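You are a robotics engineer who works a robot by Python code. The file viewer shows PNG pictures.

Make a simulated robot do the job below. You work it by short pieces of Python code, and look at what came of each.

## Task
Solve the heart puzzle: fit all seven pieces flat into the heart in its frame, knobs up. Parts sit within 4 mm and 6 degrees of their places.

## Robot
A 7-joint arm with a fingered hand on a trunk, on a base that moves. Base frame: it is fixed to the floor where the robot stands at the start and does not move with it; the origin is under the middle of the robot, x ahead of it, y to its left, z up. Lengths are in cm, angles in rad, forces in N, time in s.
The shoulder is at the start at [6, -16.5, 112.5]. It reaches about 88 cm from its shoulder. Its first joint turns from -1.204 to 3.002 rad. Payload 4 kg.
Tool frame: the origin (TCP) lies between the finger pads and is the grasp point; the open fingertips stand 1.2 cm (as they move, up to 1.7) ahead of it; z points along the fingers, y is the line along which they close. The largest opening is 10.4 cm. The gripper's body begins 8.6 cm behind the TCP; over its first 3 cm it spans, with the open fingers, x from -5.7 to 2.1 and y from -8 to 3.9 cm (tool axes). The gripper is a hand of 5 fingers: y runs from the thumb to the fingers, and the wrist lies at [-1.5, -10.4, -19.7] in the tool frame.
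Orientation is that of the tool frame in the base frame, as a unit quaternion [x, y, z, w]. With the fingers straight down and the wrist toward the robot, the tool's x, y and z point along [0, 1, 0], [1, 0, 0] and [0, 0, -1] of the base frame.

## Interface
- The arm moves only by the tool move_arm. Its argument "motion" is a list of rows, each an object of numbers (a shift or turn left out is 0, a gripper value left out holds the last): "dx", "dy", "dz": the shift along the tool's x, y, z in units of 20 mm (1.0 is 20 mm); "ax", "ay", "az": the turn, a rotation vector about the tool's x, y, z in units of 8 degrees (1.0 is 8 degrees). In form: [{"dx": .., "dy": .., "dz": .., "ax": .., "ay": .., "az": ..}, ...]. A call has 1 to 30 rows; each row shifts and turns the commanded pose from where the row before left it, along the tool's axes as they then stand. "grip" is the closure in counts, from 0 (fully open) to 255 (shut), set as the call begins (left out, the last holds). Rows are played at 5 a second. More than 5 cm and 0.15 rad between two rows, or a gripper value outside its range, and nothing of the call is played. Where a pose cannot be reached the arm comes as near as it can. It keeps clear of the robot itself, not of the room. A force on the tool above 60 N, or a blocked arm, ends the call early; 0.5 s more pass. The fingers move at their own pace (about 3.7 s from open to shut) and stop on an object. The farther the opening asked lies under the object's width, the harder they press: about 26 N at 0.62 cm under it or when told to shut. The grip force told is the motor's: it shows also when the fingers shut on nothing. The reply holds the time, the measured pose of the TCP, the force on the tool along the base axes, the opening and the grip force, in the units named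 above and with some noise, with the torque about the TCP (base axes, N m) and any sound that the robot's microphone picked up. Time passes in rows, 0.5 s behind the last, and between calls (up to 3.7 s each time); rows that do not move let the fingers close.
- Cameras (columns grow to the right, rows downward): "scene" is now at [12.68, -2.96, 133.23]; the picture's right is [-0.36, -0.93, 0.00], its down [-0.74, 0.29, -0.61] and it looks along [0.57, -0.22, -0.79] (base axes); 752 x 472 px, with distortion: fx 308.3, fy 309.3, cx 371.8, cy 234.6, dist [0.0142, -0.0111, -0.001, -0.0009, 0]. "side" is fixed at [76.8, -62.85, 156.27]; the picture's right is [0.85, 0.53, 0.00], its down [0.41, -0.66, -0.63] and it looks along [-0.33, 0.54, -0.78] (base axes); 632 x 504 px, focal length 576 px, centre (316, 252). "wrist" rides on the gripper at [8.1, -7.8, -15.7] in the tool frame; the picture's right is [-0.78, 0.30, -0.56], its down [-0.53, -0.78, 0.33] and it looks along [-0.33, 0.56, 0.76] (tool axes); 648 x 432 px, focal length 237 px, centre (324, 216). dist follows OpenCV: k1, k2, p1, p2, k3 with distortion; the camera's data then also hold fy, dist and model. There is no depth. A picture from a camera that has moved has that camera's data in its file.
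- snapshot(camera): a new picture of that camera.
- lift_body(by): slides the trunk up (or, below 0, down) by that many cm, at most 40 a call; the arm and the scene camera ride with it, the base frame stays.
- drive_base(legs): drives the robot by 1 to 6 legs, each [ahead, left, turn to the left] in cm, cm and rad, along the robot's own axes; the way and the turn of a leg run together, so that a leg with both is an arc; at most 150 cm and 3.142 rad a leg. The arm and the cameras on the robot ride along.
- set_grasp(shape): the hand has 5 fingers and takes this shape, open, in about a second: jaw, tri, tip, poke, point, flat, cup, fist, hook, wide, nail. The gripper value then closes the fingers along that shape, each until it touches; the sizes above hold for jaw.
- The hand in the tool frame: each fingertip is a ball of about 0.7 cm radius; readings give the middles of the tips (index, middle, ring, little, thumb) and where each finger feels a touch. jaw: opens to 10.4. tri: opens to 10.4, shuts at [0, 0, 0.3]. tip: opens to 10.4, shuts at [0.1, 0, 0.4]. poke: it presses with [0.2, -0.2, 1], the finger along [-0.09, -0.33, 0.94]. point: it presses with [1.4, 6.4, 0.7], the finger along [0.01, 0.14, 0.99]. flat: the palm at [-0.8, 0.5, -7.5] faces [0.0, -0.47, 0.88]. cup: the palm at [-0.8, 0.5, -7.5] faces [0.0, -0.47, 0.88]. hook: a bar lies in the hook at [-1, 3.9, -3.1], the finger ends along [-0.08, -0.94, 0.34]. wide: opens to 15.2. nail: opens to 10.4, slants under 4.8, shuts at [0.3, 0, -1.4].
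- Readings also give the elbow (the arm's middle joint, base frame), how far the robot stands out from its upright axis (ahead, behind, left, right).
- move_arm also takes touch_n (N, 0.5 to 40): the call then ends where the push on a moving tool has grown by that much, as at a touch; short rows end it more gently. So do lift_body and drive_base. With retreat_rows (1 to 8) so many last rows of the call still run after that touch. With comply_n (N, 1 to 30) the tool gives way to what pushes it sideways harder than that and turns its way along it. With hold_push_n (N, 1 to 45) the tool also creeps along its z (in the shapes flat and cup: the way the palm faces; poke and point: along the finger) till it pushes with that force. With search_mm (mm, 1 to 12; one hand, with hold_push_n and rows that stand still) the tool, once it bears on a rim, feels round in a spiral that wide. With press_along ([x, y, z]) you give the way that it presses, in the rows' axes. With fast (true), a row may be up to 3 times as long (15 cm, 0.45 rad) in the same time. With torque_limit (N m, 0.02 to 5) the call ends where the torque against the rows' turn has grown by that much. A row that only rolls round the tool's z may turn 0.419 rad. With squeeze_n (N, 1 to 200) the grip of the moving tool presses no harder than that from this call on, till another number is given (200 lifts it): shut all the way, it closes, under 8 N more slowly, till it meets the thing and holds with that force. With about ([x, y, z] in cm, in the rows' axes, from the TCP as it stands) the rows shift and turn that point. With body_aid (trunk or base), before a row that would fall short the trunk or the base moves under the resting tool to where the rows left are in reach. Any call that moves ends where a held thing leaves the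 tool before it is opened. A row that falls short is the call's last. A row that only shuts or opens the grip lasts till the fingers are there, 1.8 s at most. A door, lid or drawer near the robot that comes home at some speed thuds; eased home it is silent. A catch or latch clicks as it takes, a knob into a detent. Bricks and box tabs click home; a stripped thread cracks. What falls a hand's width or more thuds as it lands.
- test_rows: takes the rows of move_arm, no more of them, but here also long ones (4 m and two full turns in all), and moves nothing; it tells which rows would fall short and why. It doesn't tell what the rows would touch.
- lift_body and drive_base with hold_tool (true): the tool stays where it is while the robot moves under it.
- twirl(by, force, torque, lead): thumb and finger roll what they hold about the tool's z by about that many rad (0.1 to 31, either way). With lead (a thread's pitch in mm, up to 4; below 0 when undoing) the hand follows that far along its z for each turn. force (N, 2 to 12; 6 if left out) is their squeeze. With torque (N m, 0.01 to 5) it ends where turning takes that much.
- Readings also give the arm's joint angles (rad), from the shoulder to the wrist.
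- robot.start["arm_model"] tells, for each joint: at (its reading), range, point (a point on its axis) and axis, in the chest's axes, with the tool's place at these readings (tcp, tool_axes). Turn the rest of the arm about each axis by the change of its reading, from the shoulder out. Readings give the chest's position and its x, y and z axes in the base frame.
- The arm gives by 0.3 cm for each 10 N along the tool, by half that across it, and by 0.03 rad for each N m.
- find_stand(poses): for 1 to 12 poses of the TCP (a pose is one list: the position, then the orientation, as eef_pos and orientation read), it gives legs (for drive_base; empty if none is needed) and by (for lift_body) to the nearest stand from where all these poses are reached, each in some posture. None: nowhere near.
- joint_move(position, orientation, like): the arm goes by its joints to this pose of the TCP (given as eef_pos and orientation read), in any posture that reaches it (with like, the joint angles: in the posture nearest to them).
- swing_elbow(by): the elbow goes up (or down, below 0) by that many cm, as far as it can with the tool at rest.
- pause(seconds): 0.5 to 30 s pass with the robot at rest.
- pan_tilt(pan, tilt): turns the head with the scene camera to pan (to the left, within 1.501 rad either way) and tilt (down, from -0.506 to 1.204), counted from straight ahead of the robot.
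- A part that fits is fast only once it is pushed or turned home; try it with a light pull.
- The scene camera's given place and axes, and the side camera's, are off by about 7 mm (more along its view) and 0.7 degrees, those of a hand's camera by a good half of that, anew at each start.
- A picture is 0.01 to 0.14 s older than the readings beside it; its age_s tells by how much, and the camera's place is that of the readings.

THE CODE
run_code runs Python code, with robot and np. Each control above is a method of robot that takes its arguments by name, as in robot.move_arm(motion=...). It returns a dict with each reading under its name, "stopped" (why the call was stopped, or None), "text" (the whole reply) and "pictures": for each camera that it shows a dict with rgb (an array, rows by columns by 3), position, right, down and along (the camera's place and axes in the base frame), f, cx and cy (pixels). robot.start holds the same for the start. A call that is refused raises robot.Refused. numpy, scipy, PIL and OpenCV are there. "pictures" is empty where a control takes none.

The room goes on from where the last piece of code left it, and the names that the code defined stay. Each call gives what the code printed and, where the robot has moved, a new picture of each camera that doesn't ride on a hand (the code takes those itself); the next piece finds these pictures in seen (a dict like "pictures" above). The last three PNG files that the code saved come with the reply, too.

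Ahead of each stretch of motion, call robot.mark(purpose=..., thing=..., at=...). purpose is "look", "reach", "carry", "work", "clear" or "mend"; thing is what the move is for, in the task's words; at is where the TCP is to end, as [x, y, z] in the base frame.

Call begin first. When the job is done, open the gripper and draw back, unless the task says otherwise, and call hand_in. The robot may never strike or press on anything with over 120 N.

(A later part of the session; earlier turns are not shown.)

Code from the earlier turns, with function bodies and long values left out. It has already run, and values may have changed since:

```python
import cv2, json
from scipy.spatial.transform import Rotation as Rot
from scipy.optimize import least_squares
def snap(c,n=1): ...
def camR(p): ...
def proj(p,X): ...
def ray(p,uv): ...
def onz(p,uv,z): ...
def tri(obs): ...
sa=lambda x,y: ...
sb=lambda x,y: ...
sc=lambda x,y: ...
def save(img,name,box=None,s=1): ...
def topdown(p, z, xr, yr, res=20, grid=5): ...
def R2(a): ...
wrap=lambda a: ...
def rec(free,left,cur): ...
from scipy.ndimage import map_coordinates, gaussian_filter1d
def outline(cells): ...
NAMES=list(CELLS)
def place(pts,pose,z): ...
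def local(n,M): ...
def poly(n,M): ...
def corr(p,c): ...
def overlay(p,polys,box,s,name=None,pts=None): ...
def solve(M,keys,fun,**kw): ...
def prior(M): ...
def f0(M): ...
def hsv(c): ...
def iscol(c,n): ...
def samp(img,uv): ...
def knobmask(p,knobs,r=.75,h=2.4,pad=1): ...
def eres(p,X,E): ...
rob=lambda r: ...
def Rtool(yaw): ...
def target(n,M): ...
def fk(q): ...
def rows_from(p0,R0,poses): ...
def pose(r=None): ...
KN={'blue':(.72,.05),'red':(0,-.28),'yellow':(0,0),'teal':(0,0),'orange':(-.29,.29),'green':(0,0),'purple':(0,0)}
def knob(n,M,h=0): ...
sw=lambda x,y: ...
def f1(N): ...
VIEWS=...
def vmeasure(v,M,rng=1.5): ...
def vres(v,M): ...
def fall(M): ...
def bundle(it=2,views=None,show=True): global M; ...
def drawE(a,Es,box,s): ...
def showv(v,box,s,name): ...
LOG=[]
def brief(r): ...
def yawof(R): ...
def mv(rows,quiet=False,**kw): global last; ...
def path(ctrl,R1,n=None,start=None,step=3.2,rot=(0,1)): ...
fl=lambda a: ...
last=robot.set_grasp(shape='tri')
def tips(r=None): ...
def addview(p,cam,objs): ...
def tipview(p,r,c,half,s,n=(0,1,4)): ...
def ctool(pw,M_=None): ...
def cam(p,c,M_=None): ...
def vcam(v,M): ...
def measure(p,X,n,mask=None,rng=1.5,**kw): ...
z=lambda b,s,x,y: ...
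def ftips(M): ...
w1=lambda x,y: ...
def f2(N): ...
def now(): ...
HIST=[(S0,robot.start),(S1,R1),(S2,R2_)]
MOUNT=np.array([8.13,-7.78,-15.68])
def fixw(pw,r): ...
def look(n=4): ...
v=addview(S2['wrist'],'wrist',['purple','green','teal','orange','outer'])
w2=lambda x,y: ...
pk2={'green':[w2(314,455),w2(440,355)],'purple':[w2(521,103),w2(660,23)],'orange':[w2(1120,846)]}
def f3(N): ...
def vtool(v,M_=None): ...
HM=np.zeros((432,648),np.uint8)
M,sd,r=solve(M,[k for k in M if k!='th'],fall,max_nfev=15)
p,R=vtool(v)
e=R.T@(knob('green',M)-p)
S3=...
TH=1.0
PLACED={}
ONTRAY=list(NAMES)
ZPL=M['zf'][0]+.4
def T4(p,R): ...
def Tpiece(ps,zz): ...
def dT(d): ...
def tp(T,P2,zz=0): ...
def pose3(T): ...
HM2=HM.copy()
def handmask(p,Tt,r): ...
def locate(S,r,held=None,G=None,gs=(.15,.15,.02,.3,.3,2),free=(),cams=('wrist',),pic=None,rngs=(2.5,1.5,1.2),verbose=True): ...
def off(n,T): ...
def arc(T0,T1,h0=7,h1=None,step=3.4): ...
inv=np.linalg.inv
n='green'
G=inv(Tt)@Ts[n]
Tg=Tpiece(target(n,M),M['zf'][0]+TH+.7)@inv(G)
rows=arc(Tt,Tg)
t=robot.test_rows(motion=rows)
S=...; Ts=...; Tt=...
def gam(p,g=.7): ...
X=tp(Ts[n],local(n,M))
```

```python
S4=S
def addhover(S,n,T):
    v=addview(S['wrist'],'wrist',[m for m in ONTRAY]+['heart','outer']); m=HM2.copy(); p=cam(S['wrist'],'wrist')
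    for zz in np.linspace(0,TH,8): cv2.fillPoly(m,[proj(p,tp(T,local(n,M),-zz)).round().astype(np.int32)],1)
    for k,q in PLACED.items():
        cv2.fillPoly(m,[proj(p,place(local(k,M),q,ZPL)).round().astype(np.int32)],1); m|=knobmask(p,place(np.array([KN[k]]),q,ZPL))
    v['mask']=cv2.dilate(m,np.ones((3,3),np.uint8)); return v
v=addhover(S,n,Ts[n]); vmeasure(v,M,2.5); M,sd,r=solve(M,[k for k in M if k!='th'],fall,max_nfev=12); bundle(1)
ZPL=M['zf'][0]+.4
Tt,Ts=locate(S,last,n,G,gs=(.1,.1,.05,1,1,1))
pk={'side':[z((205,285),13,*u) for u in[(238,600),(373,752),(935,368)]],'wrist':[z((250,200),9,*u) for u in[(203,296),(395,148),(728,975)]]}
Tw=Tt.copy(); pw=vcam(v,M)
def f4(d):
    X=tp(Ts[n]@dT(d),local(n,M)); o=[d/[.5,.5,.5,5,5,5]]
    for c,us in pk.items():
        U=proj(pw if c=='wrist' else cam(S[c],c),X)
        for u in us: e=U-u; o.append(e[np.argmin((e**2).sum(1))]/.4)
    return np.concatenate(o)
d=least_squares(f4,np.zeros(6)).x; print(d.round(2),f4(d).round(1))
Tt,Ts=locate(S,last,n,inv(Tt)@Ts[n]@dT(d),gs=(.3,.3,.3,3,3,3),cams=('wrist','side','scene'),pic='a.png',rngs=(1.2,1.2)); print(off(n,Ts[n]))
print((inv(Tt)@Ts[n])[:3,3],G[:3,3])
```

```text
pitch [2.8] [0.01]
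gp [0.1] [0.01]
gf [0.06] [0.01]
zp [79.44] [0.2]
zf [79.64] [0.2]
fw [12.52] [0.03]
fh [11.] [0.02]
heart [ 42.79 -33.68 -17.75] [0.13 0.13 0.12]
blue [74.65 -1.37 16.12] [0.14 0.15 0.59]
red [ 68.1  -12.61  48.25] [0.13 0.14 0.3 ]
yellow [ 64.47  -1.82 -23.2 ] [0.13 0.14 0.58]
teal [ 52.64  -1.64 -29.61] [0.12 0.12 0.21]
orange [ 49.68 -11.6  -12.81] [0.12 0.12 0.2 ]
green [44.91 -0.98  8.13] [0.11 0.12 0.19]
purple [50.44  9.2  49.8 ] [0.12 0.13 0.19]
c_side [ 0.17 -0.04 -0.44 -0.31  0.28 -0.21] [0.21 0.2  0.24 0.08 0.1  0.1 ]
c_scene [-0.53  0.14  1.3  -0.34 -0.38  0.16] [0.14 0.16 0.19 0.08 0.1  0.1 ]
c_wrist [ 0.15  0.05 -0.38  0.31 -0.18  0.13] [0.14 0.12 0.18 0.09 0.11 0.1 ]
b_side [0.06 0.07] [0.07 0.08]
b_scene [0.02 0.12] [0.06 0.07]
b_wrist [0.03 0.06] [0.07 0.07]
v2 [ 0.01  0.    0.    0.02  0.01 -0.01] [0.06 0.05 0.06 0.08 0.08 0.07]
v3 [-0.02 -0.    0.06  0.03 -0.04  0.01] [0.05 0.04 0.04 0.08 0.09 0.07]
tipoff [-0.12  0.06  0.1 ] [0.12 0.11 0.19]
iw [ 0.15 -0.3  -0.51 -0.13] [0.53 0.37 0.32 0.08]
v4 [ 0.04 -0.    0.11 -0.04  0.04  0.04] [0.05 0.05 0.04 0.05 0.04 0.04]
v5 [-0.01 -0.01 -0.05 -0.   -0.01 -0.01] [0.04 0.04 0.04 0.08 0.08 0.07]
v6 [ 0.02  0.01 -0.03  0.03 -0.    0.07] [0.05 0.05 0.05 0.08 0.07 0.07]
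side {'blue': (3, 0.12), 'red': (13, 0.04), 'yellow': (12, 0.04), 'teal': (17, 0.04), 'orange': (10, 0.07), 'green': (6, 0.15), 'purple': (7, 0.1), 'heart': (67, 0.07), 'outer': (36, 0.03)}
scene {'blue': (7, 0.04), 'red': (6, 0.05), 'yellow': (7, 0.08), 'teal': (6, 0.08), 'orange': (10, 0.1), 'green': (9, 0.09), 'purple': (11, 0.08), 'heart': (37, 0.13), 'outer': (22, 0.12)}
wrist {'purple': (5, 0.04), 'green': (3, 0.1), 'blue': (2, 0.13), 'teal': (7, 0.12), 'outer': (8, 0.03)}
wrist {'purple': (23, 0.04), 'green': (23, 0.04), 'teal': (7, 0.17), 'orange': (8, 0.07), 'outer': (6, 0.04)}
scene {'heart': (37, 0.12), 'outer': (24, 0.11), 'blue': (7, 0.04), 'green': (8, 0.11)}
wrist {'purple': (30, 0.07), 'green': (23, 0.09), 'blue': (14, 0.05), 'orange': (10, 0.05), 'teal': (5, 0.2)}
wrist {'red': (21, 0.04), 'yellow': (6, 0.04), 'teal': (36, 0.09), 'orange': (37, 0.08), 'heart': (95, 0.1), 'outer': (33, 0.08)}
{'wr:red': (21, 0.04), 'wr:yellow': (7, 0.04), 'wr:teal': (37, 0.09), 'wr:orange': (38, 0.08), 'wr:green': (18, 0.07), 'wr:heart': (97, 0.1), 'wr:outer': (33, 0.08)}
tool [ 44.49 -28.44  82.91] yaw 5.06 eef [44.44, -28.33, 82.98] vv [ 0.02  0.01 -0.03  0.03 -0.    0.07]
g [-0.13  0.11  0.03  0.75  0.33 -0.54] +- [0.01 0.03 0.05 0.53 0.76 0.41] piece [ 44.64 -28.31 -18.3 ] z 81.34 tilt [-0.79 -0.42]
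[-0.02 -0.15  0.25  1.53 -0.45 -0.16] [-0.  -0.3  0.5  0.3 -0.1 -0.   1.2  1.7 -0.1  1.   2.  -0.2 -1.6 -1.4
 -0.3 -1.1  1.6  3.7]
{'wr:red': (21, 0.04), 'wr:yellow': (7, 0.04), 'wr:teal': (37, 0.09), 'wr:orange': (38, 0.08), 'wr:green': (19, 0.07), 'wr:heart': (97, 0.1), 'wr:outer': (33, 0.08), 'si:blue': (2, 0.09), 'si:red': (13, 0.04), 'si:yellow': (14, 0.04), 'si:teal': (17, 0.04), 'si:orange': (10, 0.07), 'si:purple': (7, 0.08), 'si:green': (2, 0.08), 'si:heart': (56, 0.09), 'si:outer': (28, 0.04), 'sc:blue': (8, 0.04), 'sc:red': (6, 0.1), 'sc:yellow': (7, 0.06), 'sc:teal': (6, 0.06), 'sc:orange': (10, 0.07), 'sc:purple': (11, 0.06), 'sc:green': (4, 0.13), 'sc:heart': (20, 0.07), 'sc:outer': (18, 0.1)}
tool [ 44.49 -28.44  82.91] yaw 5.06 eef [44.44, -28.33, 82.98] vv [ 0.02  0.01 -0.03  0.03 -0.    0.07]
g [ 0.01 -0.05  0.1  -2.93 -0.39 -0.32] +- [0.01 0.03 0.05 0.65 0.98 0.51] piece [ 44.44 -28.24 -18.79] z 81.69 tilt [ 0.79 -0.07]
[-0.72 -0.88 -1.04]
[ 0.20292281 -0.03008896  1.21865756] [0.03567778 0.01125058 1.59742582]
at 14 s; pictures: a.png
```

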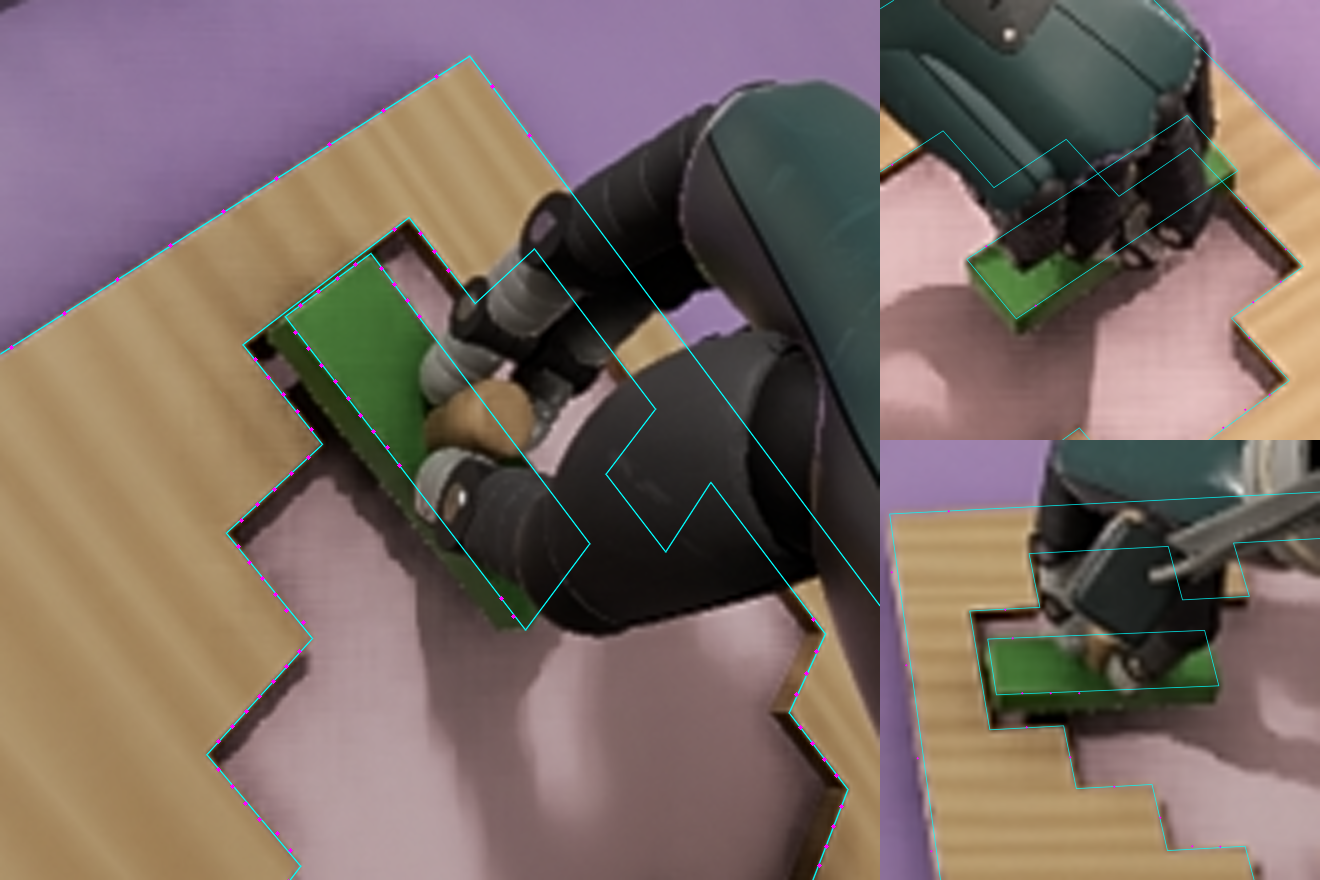

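```python
def down(Tt,Tp,n,bias=(0,0,0),over=.1,lev=0.,zend=None):
    """rows that line the held piece up during the first part of the descent, then go straight down"""
    t=target(n,M); t[:2]+=R2(np.radians(M['heart'][2]-90))@np.array(bias[:2])/10; t[2]+=bias[2]
    Rz=Rot.from_euler('z',wrap(t[2]-pose3(Tp)[2]),degrees=True).as_matrix()@Rot.from_rotvec(lev*np.cross(Tp[:3,2],[0,0,1])).as_matrix()
    Gi=inv(Tp)@Tt; z0=Tp[2,3]; z1=ZPL-over if zend is None else zend
    zs=np.r_[z0-.1,z0-.25,np.linspace(z0-.25,z1,max(2,int(np.ceil((z0-.25-z1)/.2))+1))[1:]]
    Ts_=[T4([t[0],t[1],zz],Rz@Tp[:3,:3])@Gi for zz in zs]
    return rows_from(Tt[:3,3],Tt[:3,:3],[(T[:3,3],T[:3,:3]) for T in Ts_]),Ts_[-1]
G=inv(Tt)@Ts[n]
rows,Te=down(Tt,Ts[n],n,bias=(.1,-.1,-.1),over=.15); print(len(rows),Te[:3,3],yawof(Te))
mv(rows+[{}]*2,touch_n=3); S=look()
Tt,Ts=locate(S,last,n,G,gs=(.2,.2,.2,2,2,2),cams=('wrist','side','scene'),pic='a.png'); print(off(n,Ts[n]))
```

```text
10 [ 44.54690179 -28.54164855  81.1095616 ] 6.003817443625611
{'stopped': "stopped in row 11: the force on the tool changed by as much as was asked; the commanded pose now lies on the row's line, as far along as the tool got", 'time_s': 17.2, 'eef_pos': [44.45, -28.27, 81.45], 'orientation': [0.67, 0.743, 0.002, 0.002], 'ft_force': [0.7, -1.0, 0.6], 'wrist_torque': [0.04, -0.01, 0.02], 'gripper_width': 0.85, 'grasp_force': 8.5, 'shape': 'tri', 'fingertips': [[0.86, 1.05, 0.43], [-0.87, 0.7, 0.38], [-2.52, -0.43, -6.57], [-3.65, -0.52, -7.07], [0.03, -1.21, 0.14]], 'touch': [[0.56, 0.92, 0.52], [-0.67, 0.49, 0.17], None, None, [0.15, -0.91, 0.28]], 'joint angles': [1.58, 1.471, -1.991, 2.201, 0.759, -0.787, 0.976], 'elbow': [10.99, -50.2, 112.1], "joints allow a turn about the tool's z of": [2.094, -3.665], 'robot x, y, heading':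 [0.06, 0.22, 0.002], 'chest position': [0.14, -0.3, 112.81], 'stopped in row 11': "the force on the tool changed by as much as was asked; the commanded pose now lies on the row's line, as far along as the tool got"} yaw 5.91 tilt [0.32 0.02]
scene camera moved [ 12.61  -3.36 133.62]
{'wr:red': (22, 0.06), 'wr:teal': (30, 0.12), 'wr:orange': (38, 0.08), 'wr:green': (19, 0.06), 'wr:heart': (87, 0.12), 'wr:outer': (34, 0.12), 'si:blue': (3, 0.11), 'si:red': (13, 0.04), 'si:yellow': (14, 0.04), 'si:teal': (17, 0.05), 'si:orange': (10, 0.07), 'si:purple': (7, 0.09), 'si:green': (1, 0.07), 'si:heart': (55, 0.09), 'si:outer': (29, 0.04), 'sc:blue': (8, 0.04), 'sc:red': (6, 0.12), 'sc:yellow': (7, 0.06), 'sc:teal': (6, 0.05), 'sc:orange': (10, 0.08), 'sc:purple': (11, 0.05), 'sc:green': (4, 0.18), 'sc:heart': (18, 0.09), 'sc:outer': (17, 0.08)}
tool [ 44.65 -28.48  81.29] yaw 5.93 eef [44.45, -28.27, 81.45] vv [ 0.11 -0.03  0.15 -0.06 -0.06 -0.05]
g [-0.09  0.    0.1   0.18  0.56 -1.58] +- [0.01 0.04 0.06 0.67 0.95 0.53] piece [ 44.64 -28.21 -19.51] z 80.17 tilt [ 0.05 -0.45]
[-1.63  0.87 -1.76]
at 17 s; pictures: scene, side, a.png
```

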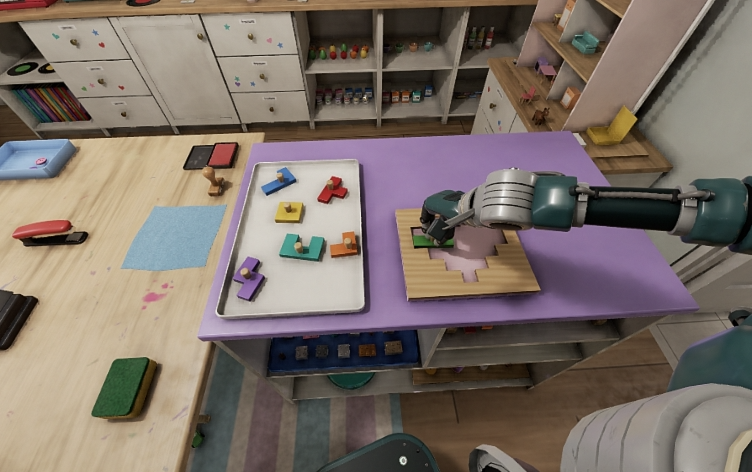

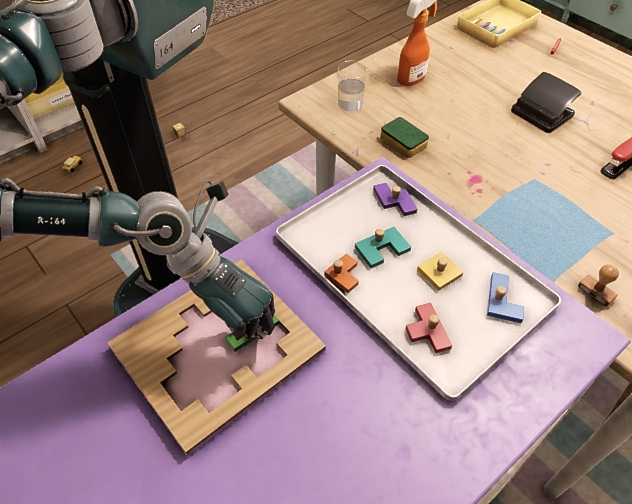

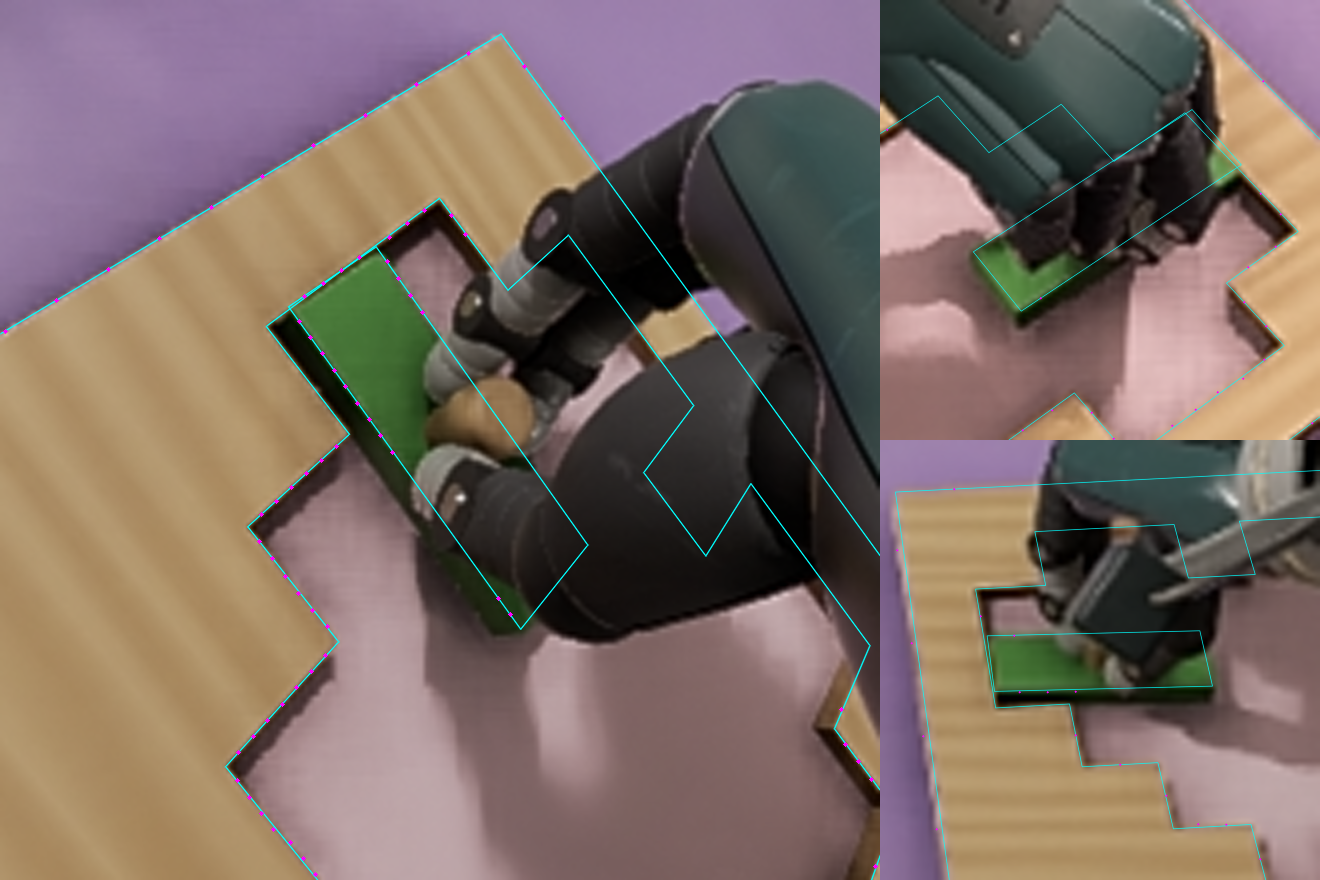

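```python
def _measure(p,X,n,mask=None,rng=1.5,seg=4,minG=6,bottom=False):
    img=p['rgb'].astype(np.float32); H,W=img.shape[:2]; out=[]
    if ((X-p['position'])@p['along']).min()<2: return np.zeros((0,6))
    U=proj(p,X)
    for i in range(len(X)):
        j=(i+1)%len(X); a,b=U[i],U[j]; L=np.linalg.norm(b-a)
        if L<6 or L>2000: continue
        t=(b-a)/L; nn=np.array([-t[1],t[0]])
        e=X[j]-X[i]; o=np.array([e[1],-e[0],0])/np.linalg.norm(e[:2])*(-1 if n=='heart' else 1)
        mid=(X[i]+X[j])/2
        sg=np.sign((proj(p,mid+.1*o)[0]-proj(p,mid)[0])@nn)
        facing=(p['position']-mid)@o>0
        if bottom and not facing: continue
        k=max(1,int((L-4)/(seg*(4 if n=='outer' else 1)))); B=np.linspace(2,L-2,k+1)
        for s0,s1 in zip(B[:-1],B[1:]):
            ss=np.linspace(s0,s1,max(3,int(s1-s0)*2)); ds=np.arange(-rng-2.5,rng+2.51,.125)
            uv=a+ss[:,None,None]*t+ds[None,:,None]*nn*sg
            if uv.min()<1 or uv[...,0].max()>W-2 or uv[...,1].max()>H-2: continue
            if mask is not None:
                q=np.round(uv[:,np.abs(ds)<=1.2]).astype(int)
                if mask[q[...,1],q[...,0]].any(): continue
            pr=samp(img,uv).mean(0); gv=gaussian_filter1d(pr,3,axis=0,order=1)*8; g=np.linalg.norm(gv,axis=1)
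            pk=[]
            for m in range(1,len(ds)-1):
                if abs(ds[m])<=rng and g[m]>=g[m-1] and g[m]>g[m+1] and g[m]>minG and iscol(pr[m-14],n):
                    ch=pr[m-14]-pr[m-14].mean()
                    if gv[m]@ch<0: pk.append(m)
            if not pk: continue
            m=max(pk,key=lambda m:g[m]**.5*np.exp(-.5*(ds[m]/rng)**2))
            d=ds[m]+.125*.5*(g[m-1]-g[m+1])/(g[m-1]-2*g[m]+g[m+1])
            out.append((i,*(a+(s0+s1)/2*t+d*nn*sg),sg,facing,g[m]))
    return np.array(out).reshape(-1,6)
def handmask(p,Tt,r):
    f=np.array(r['fingertips']); ms=[]
    soft=[(f[0],f[0]+[.2,2.6,-3.5],.85),(f[1],f[1]+[0,2.9,-3.5],.85),(f[0]+[.2,2.6,-3.5],[1.2,2.6,-8],1.1),(f[1]+[0,2.9,-3.5],[-.8,2.6,-8],1.1),(f[4],f[4]+[.2,-2.5,-4.5],1.),(f[4]+[.2,-2.5,-4.5],[0,-3.5,-9],1.6),
      (f[2],[-2.6,1.8,-4],1.2),(f[3],[-4,1.5,-4.8],1.2),([-2.6,1.8,-4],[-2.8,2.5,-8],1.1),([-4,1.5,-4.8],[-4.6,2,-8.5],1.1),(MOUNT,MOUNT+[.3,-.5,-.8],1.5),(MOUNT,[0,-11,-20],.5)]
    hard=[([-3.3,1.4,-9],[-2,-6,-14],2.3),([0,1.4,-9],[-1,-6,-14],2.3),([-1.5,-6,-14],[-1.5,-10.4,-19.7],3.4)]
    for segs,pad in((soft,.5),(hard,0)):
        m=np.zeros(p['rgb'].shape[:2],np.uint8)
        for a,b,rad in segs:
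            for t in np.linspace(0,1,12):
                X=Tt[:3,:3]@((1-t)*np.array(a)+t*np.array(b))+Tt[:3,3]; d=(X-p['position'])@p['along']
                cv2.circle(m,tuple(int(x) for x in proj(p,X)[0].round()),int(round((rad+pad)*p['f']/d)),1,-1)
        ms.append(m)
    h=cv2.cvtColor(np.clip(p['rgb']/255,0,1).astype(np.float32),cv2.COLOR_RGB2HSV)
    dark=(((h[...,2]<.36)&(h[...,1]<.38))|((h[...,1]<.17)&(h[...,2]<.7))).astype(np.uint8)
    dark=cv2.dilate(cv2.morphologyEx(dark&ms[0],cv2.MORPH_OPEN,np.ones((3,3),np.uint8)),cv2.getStructuringElement(cv2.MORPH_CROSS,(3,3)))
    return dark|ms[1]
# thickness from the bottom edges in the wrist pictures
for w in (VIEWS[3],VIEWS[5],VIEWS[6],VIEWS[0]):
    p=vcam(w,M); o=[]
    for m in w['E']:
        if m in NAMES:
            X=poly(m,M); E=_measure(p,X-[0,0,1],m,w.get('mask'),1.5,bottom=True)
            if len(E):
                a,b=eres(p,X,E),eres(p,X-[0,0,1],E); k=(a-b)>3; o+=list((a/(a-b))[k])
    print('thickness',len(o),np.percentile(o,[25,50,75]).round(2))
Tt,Ts=locate(S,last,n,G,gs=(.2,.2,.2,1,1,2),cams=('wrist','side','scene'),pic='a.png',rngs=(2,1.2,1)); print(off(n,Ts[n]))
Tt4,Ts4=locate(S4,LOG[-2],n,G,gs=(.2,.2,.2,2,2,2),cams=('wrist','side','scene'),rngs=(1.2,1)); print(off(n,Ts4[n]))
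```

```text
thickness 43 [1.08 1.12 1.15]
thickness 47 [1.06 1.07 1.09]
thickness 42 [1.09 1.12 1.15]
thickness 9 [1.05 1.07 1.08]
{'wr:red': (29, 0.07), 'wr:teal': (39, 0.12), 'wr:orange': (50, 0.09), 'wr:green': (23, 0.06), 'wr:heart': (113, 0.13), 'wr:outer': (31, 0.1), 'si:blue': (3, 0.12), 'si:red': (19, 0.04), 'si:yellow': (17, 0.04), 'si:teal': (20, 0.05), 'si:orange': (13, 0.08), 'si:purple': (10, 0.1), 'si:green': (4, 0.02), 'si:heart': (72, 0.09), 'si:outer': (28, 0.05), 'sc:blue': (11, 0.05), 'sc:red': (6, 0.13), 'sc:yellow': (10, 0.07), 'sc:teal': (7, 0.04), 'sc:orange': (14, 0.09), 'sc:purple': (16, 0.06), 'sc:green': (7, 0.19), 'sc:heart': (28, 0.12), 'sc:outer': (15, 0.11)}
tool [ 44.65 -28.49  81.29] yaw 5.93 eef [44.45, -28.27, 81.45] vv [ 0.11 -0.03  0.15 -0.05 -0.06 -0.05]
g [-0.09  0.01  0.09  0.08  0.34 -1.72] +- [0.01 0.02 0.04 0.46 0.66 0.38] piece [ 44.64 -28.21 -19.65] z 80.16 tilt [ 0.21 -0.28]
[-1.63  0.89 -1.89]
{'wr:red': (30, 0.08), 'wr:yellow': (8, 0.04), 'wr:teal': (47, 0.1), 'wr:orange': (46, 0.09), 'wr:green': (23, 0.07), 'wr:heart': (125, 0.1), 'wr:outer': (31, 0.1), 'si:blue': (3, 0.12), 'si:red': (19, 0.04), 'si:yellow': (17, 0.04), 'si:teal': (20, 0.04), 'si:orange': (13, 0.09), 'si:purple': (10, 0.1), 'si:green': (6, 0.19), 'si:heart': (74, 0.09), 'si:outer': (28, 0.04), 'sc:blue': (11, 0.05), 'sc:red': (6, 0.11), 'sc:yellow': (10, 0.08), 'sc:teal': (7, 0.05), 'sc:orange': (14, 0.08), 'sc:purple': (16, 0.06), 'sc:green': (9, 0.24), 'sc:heart': (32, 0.08), 'sc:outer': (16, 0.09)}
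tool [ 44.49 -28.44  82.91] yaw 5.07 eef [44.44, -28.33, 82.98] vv [ 0.02  0.01 -0.03  0.04 -0.01  0.07]
g [ 0.    0.01 -0.    0.22 -0.83 -0.25] +- [0.01 0.02 0.03 0.49 0.58 0.32] piece [ 44.45 -28.25 -19.03] z 81.69 tilt [0.85 0.78]
[-0.68 -0.75 -1.28]
at 17 s; pictures: a.png
```

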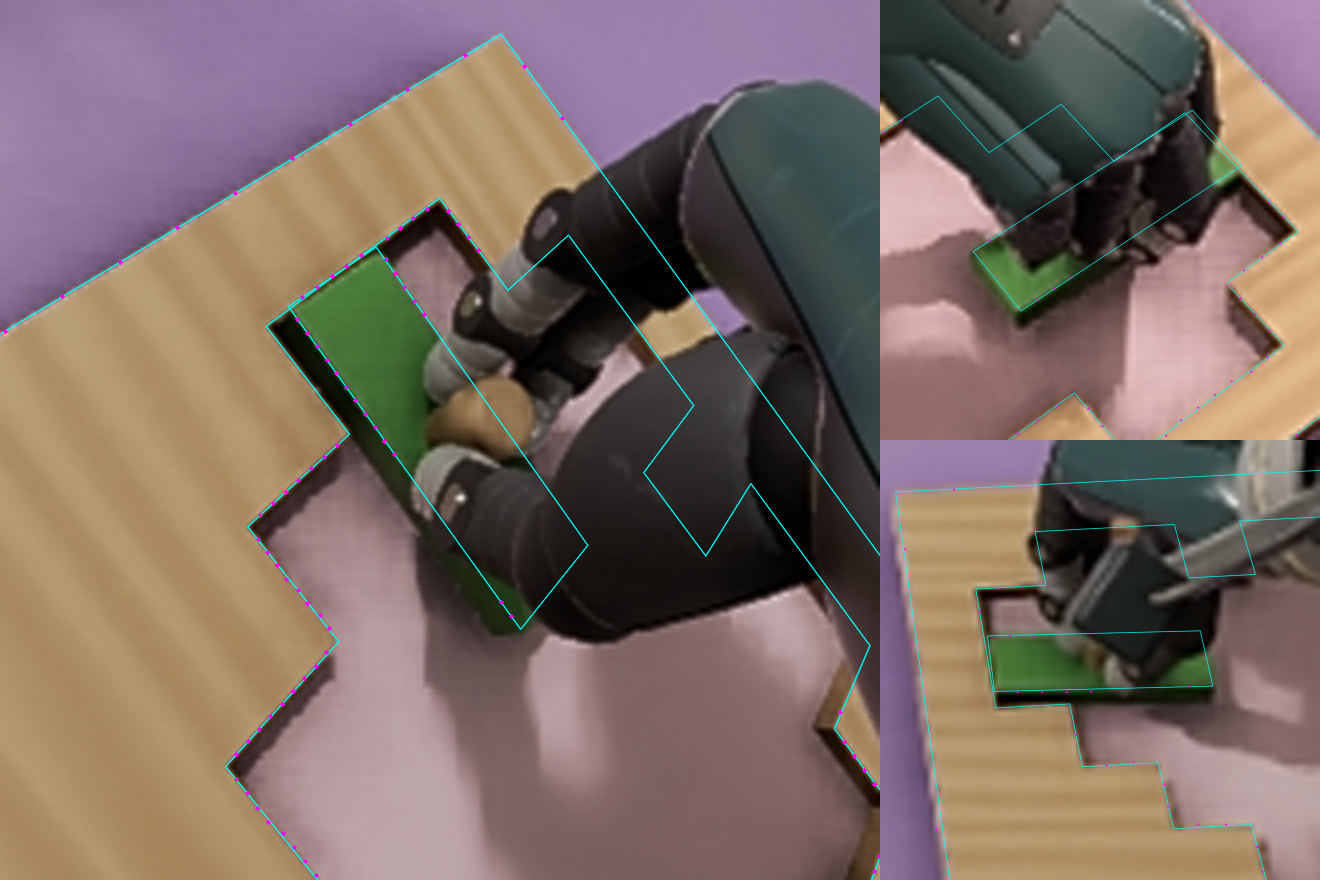

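```python
TH=1.1
pw=cam(S['wrist'],'wrist')
save(gam(pw)['rgb'],'a.png',(255,195,325,265),14)
X=tp(Ts[n],local(n,M)); print(proj(pw,X).round(1))
c=np.array([284.5,223.5]); d=np.array([-.57,-.82])
print(samp(pw['rgb'].astype(np.float32),c+np.arange(-4,4.1,.5)[:,None]*d).round())
```

```text
[[274.2 229. ]
 [331.8 309. ]
 [348.4 288.2]
 [295.8 214.2]]
[[ 75. 124.  59.]
 [ 75. 124.  59.]
 [ 76. 125.  59.]
 [ 76. 126.  60.]
 [ 76. 125.  59.]
 [ 75. 124.  59.]
 [ 76. 124.  59.]
 [ 83. 127.  65.]
 [ 88. 126.  68.]
 [ 78. 107.  53.]
 [ 62.  76.  29.]
 [ 68.  69.  27.]
 [106.  94.  55.]
 [142. 121.  83.]
 [154. 127.  90.]
 [155. 124.  87.]
 [152. 120.  82.]]
at 17 s; pictures: a.png
```

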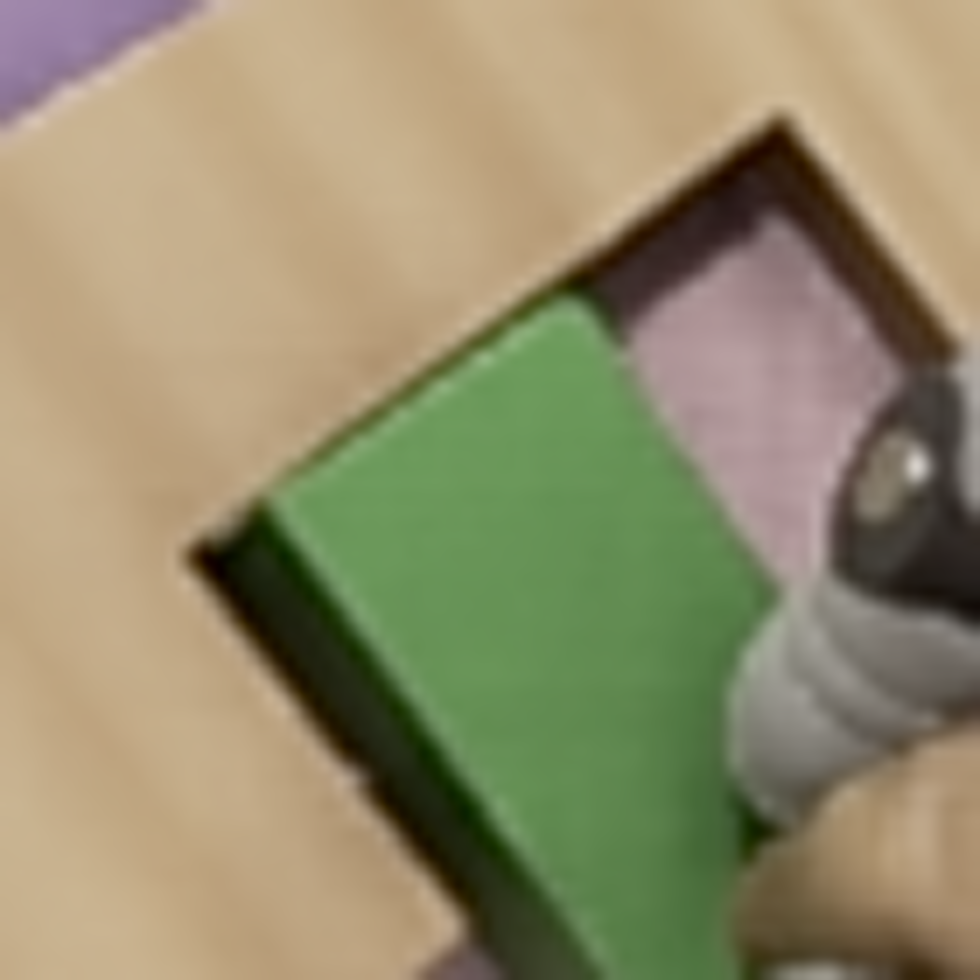

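```python
def _measure(p,X,n,mask=None,rng=1.5,seg=4,minG=6,bottom=False):
    img=p['rgb'].astype(np.float32); H,W=img.shape[:2]; out=[]
    if ((X-p['position'])@p['along']).min()<2: return np.zeros((0,6))
    U=proj(p,X)
    for i in range(len(X)):
        j=(i+1)%len(X); a,b=U[i],U[j]; L=np.linalg.norm(b-a)
        if L<6 or L>2000: continue
        t=(b-a)/L; nn=np.array([-t[1],t[0]])
        e=X[j]-X[i]; o=np.array([e[1],-e[0],0])/np.linalg.norm(e[:2])*(-1 if n=='heart' else 1)
        mid=(X[i]+X[j])/2
        sg=np.sign((proj(p,mid+.1*o)[0]-proj(p,mid)[0])@nn)
        facing=(p['position']-mid)@o>0
        if bottom and not facing: continue
        k=max(1,int((L-4)/(seg*(4 if n=='outer' else 1)))); B=np.linspace(2,L-2,k+1)
        for s0,s1 in zip(B[:-1],B[1:]):
            ss=np.linspace(s0,s1,max(3,int(s1-s0)*2)); ds=np.arange(-rng-3.25,rng+2.51,.125)
            uv=a+ss[:,None,None]*t+ds[None,:,None]*nn*sg
            if uv.min()<1 or uv[...,0].max()>W-2 or uv[...,1].max()>H-2: continue
            if mask is not None:
                q=np.round(uv[:,np.abs(ds)<=1.2]).astype(int)
                if mask[q[...,1],q[...,0]].any(): continue
            pr=samp(img,uv).mean(0); gv=gaussian_filter1d(pr,3,axis=0,order=1)*8; g=np.linalg.norm(gv,axis=1)
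            pk=[]
            for m in range(14,len(ds)-1):
                if -rng-.75<=ds[m]<=rng and g[m]>=g[m-1] and g[m]>g[m+1] and g[m]>minG and iscol(pr[m-14],n):
                    ch=pr[m-14]-pr[m-14].mean()
                    if gv[m]@ch<0: pk.append(m)
            if not pk: continue
            m=max(pk,key=lambda m:g[m]*np.exp(-.5*(ds[m]/rng)**2))
            if not bottom:
                inner=[k_ for k_ in pk if k_<m and g[k_]>.3*g[m] and gv[k_].sum()<0]   # a darkening step first
                if inner: m=inner[-1]
            d=ds[m]+.125*.5*(g[m-1]-g[m+1])/(g[m-1]-2*g[m]+g[m+1])
            out.append((i,*(a+(s0+s1)/2*t+d*nn*sg),sg,facing,g[m]))
    return np.array(out).reshape(-1,6)
Tt,Ts=locate(S,last,n,G,gs=(.2,.2,.2,1,1,2),cams=('wrist','side','scene'),rngs=(2,1.2,1)); print(off(n,Ts[n]))
ZPL=M['zf'][0]+.5; print(ZPL)
def nudge(Tt,Tp,n,bias=(0,0,0),dz=0,k=2):
    t=target(n,M); t[:2]+=R2(np.radians(M['heart'][2]-90))@np.array(bias[:2])/10; t[2]+=bias[2]
    Rz=Rot.from_euler('z',wrap(t[2]-pose3(Tp)[2]),degrees=True).as_matrix()
    T=T4([t[0],t[1],Tp[2,3]+dz],Rz@Tp[:3,:3])@inv(Tp)@Tt
    return path([T[:3,3]],T[:3,:3],n=k,start=(Tt[:3,3],Tt[:3,:3]))
G=inv(Tt)@Ts[n]
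rows=nudge(Tt,Ts[n],n,bias=(-.3,-.2,0)); print(rows)
mv(rows); S=look()
Tt,Ts=locate(S,last,n,G,gs=(.2,.2,.1,1,1,2),cams=('wrist','side','scene'),pic='a.png',rngs=(2,1.2,1)); print(off(n,Ts[n]))
```

```text
{'wr:red': (29, 0.08), 'wr:teal': (39, 0.12), 'wr:orange': (50, 0.09), 'wr:green': (24, 0.07), 'wr:heart': (112, 0.11), 'wr:outer': (30, 0.11), 'si:blue': (3, 0.12), 'si:red': (19, 0.04), 'si:yellow': (17, 0.04), 'si:teal': (20, 0.05), 'si:orange': (13, 0.08), 'si:purple': (10, 0.1), 'si:green': (5, 0.03), 'si:heart': (72, 0.09), 'si:outer': (28, 0.05), 'sc:blue': (11, 0.05), 'sc:red': (6, 0.14), 'sc:yellow': (10, 0.07), 'sc:teal': (7, 0.04), 'sc:orange': (14, 0.1), 'sc:purple': (17, 0.05), 'sc:green': (8, 0.12), 'sc:heart': (28, 0.14), 'sc:outer': (15, 0.12)}
tool [ 44.66 -28.49  81.29] yaw 5.94 eef [44.45, -28.27, 81.45] vv [ 0.12 -0.03  0.16 -0.05 -0.07 -0.06]
g [ 0.03  0.03  0.06  0.45 -0.43 -2.12] +- [0.01 0.02 0.03 0.45 0.58 0.33] piece [ 44.62 -28.33 -20.04] z 80.13 tilt [0.13 0.56]
[-0.44  1.12 -2.29]
80.14146195275178
[{'dx': 0.01036758779754771, 'dy': -0.029996880546026908, 'dz': -6.980361021510645e-05, 'ax': 1.3626923051762063e-05, 'ay': 0.0003373352571316213, 'az': -0.1429399863451577}, {'dx': 0.010964169896594095, 'dy': -0.029784002005698657, 'dz': -6.924434742558741e-05, 'ax': 1.3626923051762063e-05, 'ay': 0.00033733525713162114, 'az': -0.1429399863451576}]
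{'stopped': None, 'time_s': 17.9, 'eef_pos': [44.36, -28.21, 81.35], 'orientation': [0.656, 0.755, 0.002, -0.001], 'ft_force': [0.7, -0.8, -0.1], 'wrist_torque': [-0.02, 0.02, 0.0], 'gripper_width': 0.77, 'grasp_force': 7.4, 'shape': 'tri', 'fingertips': [[0.88, 1.0, 0.37], [-0.92, 0.77, 0.36], [-2.52, -0.43, -6.57], [-3.65, -0.52, -7.07], [0.06, -1.23, 0.28]], 'touch': [[0.58, 0.89, 0.5], [-0.59, 0.49, 0.18], None, None, [0.12, -0.91, 0.4]], 'joint angles': [1.58, 1.482, -1.991, 2.197, 0.787, -0.759, 0.918], 'elbow': [10.78, -50.04, 111.96], "joints allow a turn about the tool's z of": [2.094, -3.665], 'robot x, y, heading': [0.06, 0.22, 0.002], 'chest position': [0.15, -0.3, 112.81]} yaw 8.03 tilt [0.06 0.25]
scene camera moved [ 12.61  -3.37 133.62]
{'wr:red': (29, 0.09), 'wr:teal': (36, 0.1), 'wr:orange': (47, 0.07), 'wr:green': (23, 0.03), 'wr:heart': (117, 0.13), 'wr:outer': (32, 0.1), 'si:blue': (4, 0.54), 'si:red': (19, 0.04), 'si:yellow': (17, 0.04), 'si:teal': (20, 0.05), 'si:orange': (13, 0.08), 'si:purple': (10, 0.1), 'si:green': (4, 0.05), 'si:heart': (73, 0.09), 'si:outer': (28, 0.04), 'sc:blue': (11, 0.05), 'sc:red': (6, 0.14), 'sc:yellow': (10, 0.08), 'sc:teal': (7, 0.05), 'sc:orange': (14, 0.09), 'sc:purple': (16, 0.05), 'sc:green': (7, 0.17), 'sc:heart': (26, 0.11), 'sc:outer': (15, 0.09)}
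tool [ 44.46 -28.44  81.27] yaw 8.02 eef [44.36, -28.21, 81.35] vv [ 0.11  0.06  0.03  0.01  0.01 -0.02]
g [-0.02  0.   -0.02  0.2   0.5   0.42] +- [0.01 0.02 0.03 0.47 0.63 0.35] piece [ 44.42 -28.26 -17.54] z 80.09 tilt [-0.17  0.01]
[-0.42 -0.99  0.22]
at 18 s; pictures: scene, side, a.png
```

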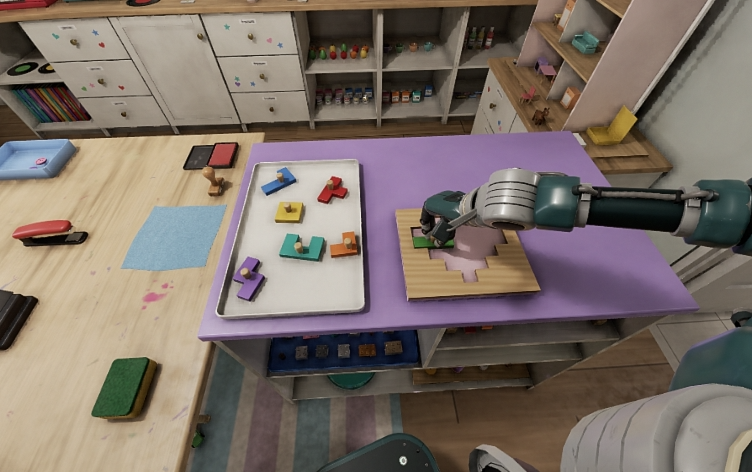

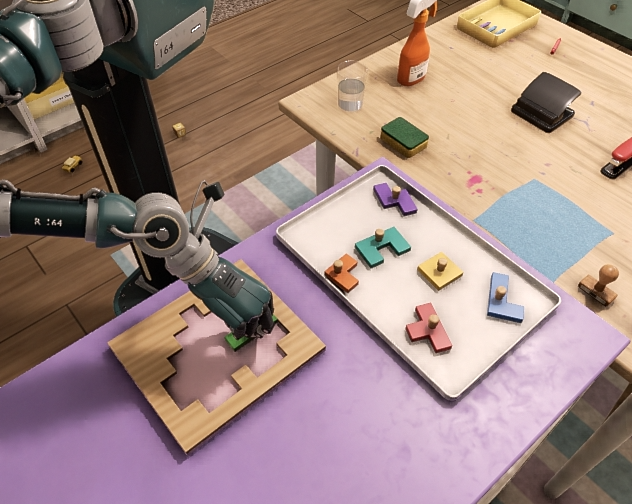

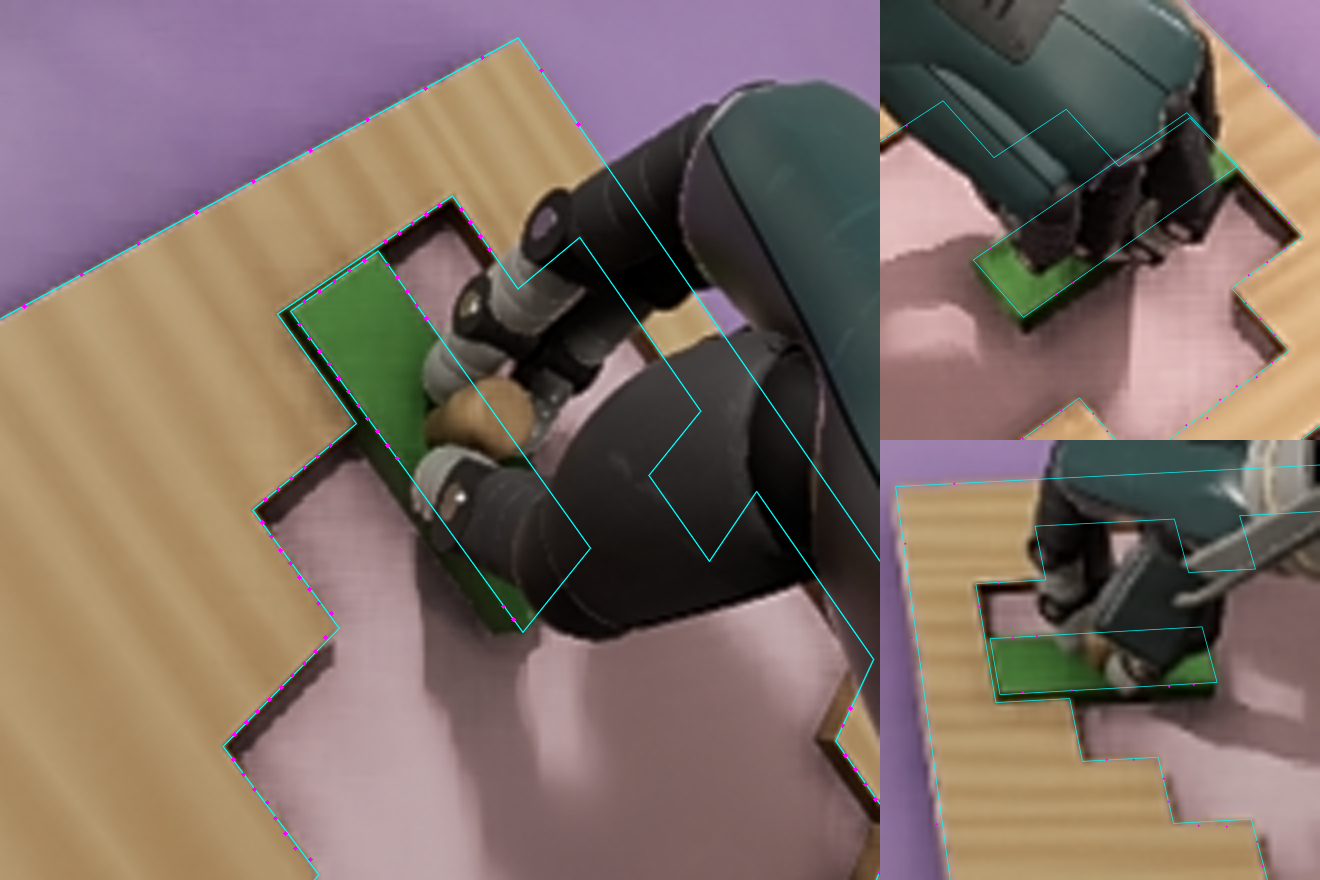

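```python
def look(n=4):
    S={c:snap(c,n) for c in('scene','side','wrist')}; fixw(S['wrist'],last); HIST.append((S,last)); return S
def brief(r):
    print({k:r.get(k) for k in('stopped','time_s','eef_pos','ft_force','mean force','wrist_torque','gripper_width','grasp_force','touch','joint angles','sound') if r.get(k) is not None},'tips',[r['fingertips'][i] for i in(0,1,4)],'yaw %.2f'%yawof(pose(r)[1]))
    for l in r['text'].split('\n'):
        if any(w in l for w in('sound','heard','thud','click')): print(l)
OPEN=185; HG=1.42
def release(n,Tt,Tp,grip=OPEN,up=2.8):
    PLACED[n]=pose3(Tp); p=Tt[:3,3]+[0,0,up]
    robot.mark(purpose='clear',thing=n+' puzzle piece',at=fl(p))
    mv([{}]*2+path([p],Tt[:3,:3],n=3,start=(Tt[:3,3],Tt[:3,:3])),grip=grip)
    S=look(); Tt,Ts=locate(S,last,free=list(PLACED),cams=('wrist','side','scene'),pic='a.png',rngs=(2,1.2,1),verbose=False)
    for m in PLACED: PLACED[m]=pose3(Ts[m]); print('placed',m,off(m,Ts[m]))
    return Tt
def reach(n,Tt,yaw,h0=3,h1=6):
    Tg=T4(knob(n,M,HG),Rtool(yaw)); rows=arc(Tt,Tg,h0,h1); t=robot.test_rows(motion=rows)
    assert 'every row' in t['text'],t['text']
    robot.mark(purpose='reach',thing=n+' puzzle piece',at=fl(Tg[:3,3]))
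    mv(rows,grip=OPEN); S=look()
    Tt,Ts=locate(S,last,pic='b.png',rngs=(2.5,2,1.2,1)); e=inv(Tt)@np.r_[knob(n,M),1]; print('knob base in tool',e[:3].round(2))
    return Tt,Ts
Tt=release('green',Tt,Ts['green'])
n='orange'; Tt,Ts=reach(n,Tt,37)
```

```text
{'time_s': 20.4, 'eef_pos': [44.21, -28.34, 84.09], 'ft_force': [-0.4, 0.5, -0.1], 'wrist_torque': [-0.03, -0.01, 0.0], 'gripper_width': 2.91, 'grasp_force': 0.0, 'joint angles': [1.621, 1.511, -1.941, 2.229, 0.887, -0.82, 0.846]} tips [[0.93, 2.05, 0.45], [-0.96, 2.17, 0.42], [-0.02, -2.16, 0.31]] yaw 8.03
placed green [-0.31 -1.56 -0.51]
{'time_s': 23.1, 'eef_pos': [49.94, -11.26, 81.17], 'ft_force': [-0.2, 0.0, 0.8], 'wrist_torque': [0.01, -0.01, -0.02], 'gripper_width': 2.91, 'grasp_force': 0.0, 'joint angles': [1.534, 0.991, -1.916, 2.03, 0.97, -0.689, 0.668]} tips [[0.93, 2.05, 0.45], [-0.96, 2.17, 0.42], [-0.02, -2.16, 0.31]] yaw 37.02
{'wr:blue': (20, 0.05), 'wr:yellow': (25, 0.04), 'wr:teal': (58, 0.13), 'wr:orange': (35, 0.18), 'wr:purple': (50, 0.09), 'wr:heart': (2, 0.12), 'wr:outer': (10, 0.11)}
tool [ 50.04 -11.27  80.9 ] yaw 36.98 eef [49.94, -11.26, 81.17] vv [-0.16 -0.    0.12 -0.07  0.09  0.06]
knob base in tool [-0.07 -0.07  1.46]
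at 23 s; pictures: scene, side, a.png, b.png
```

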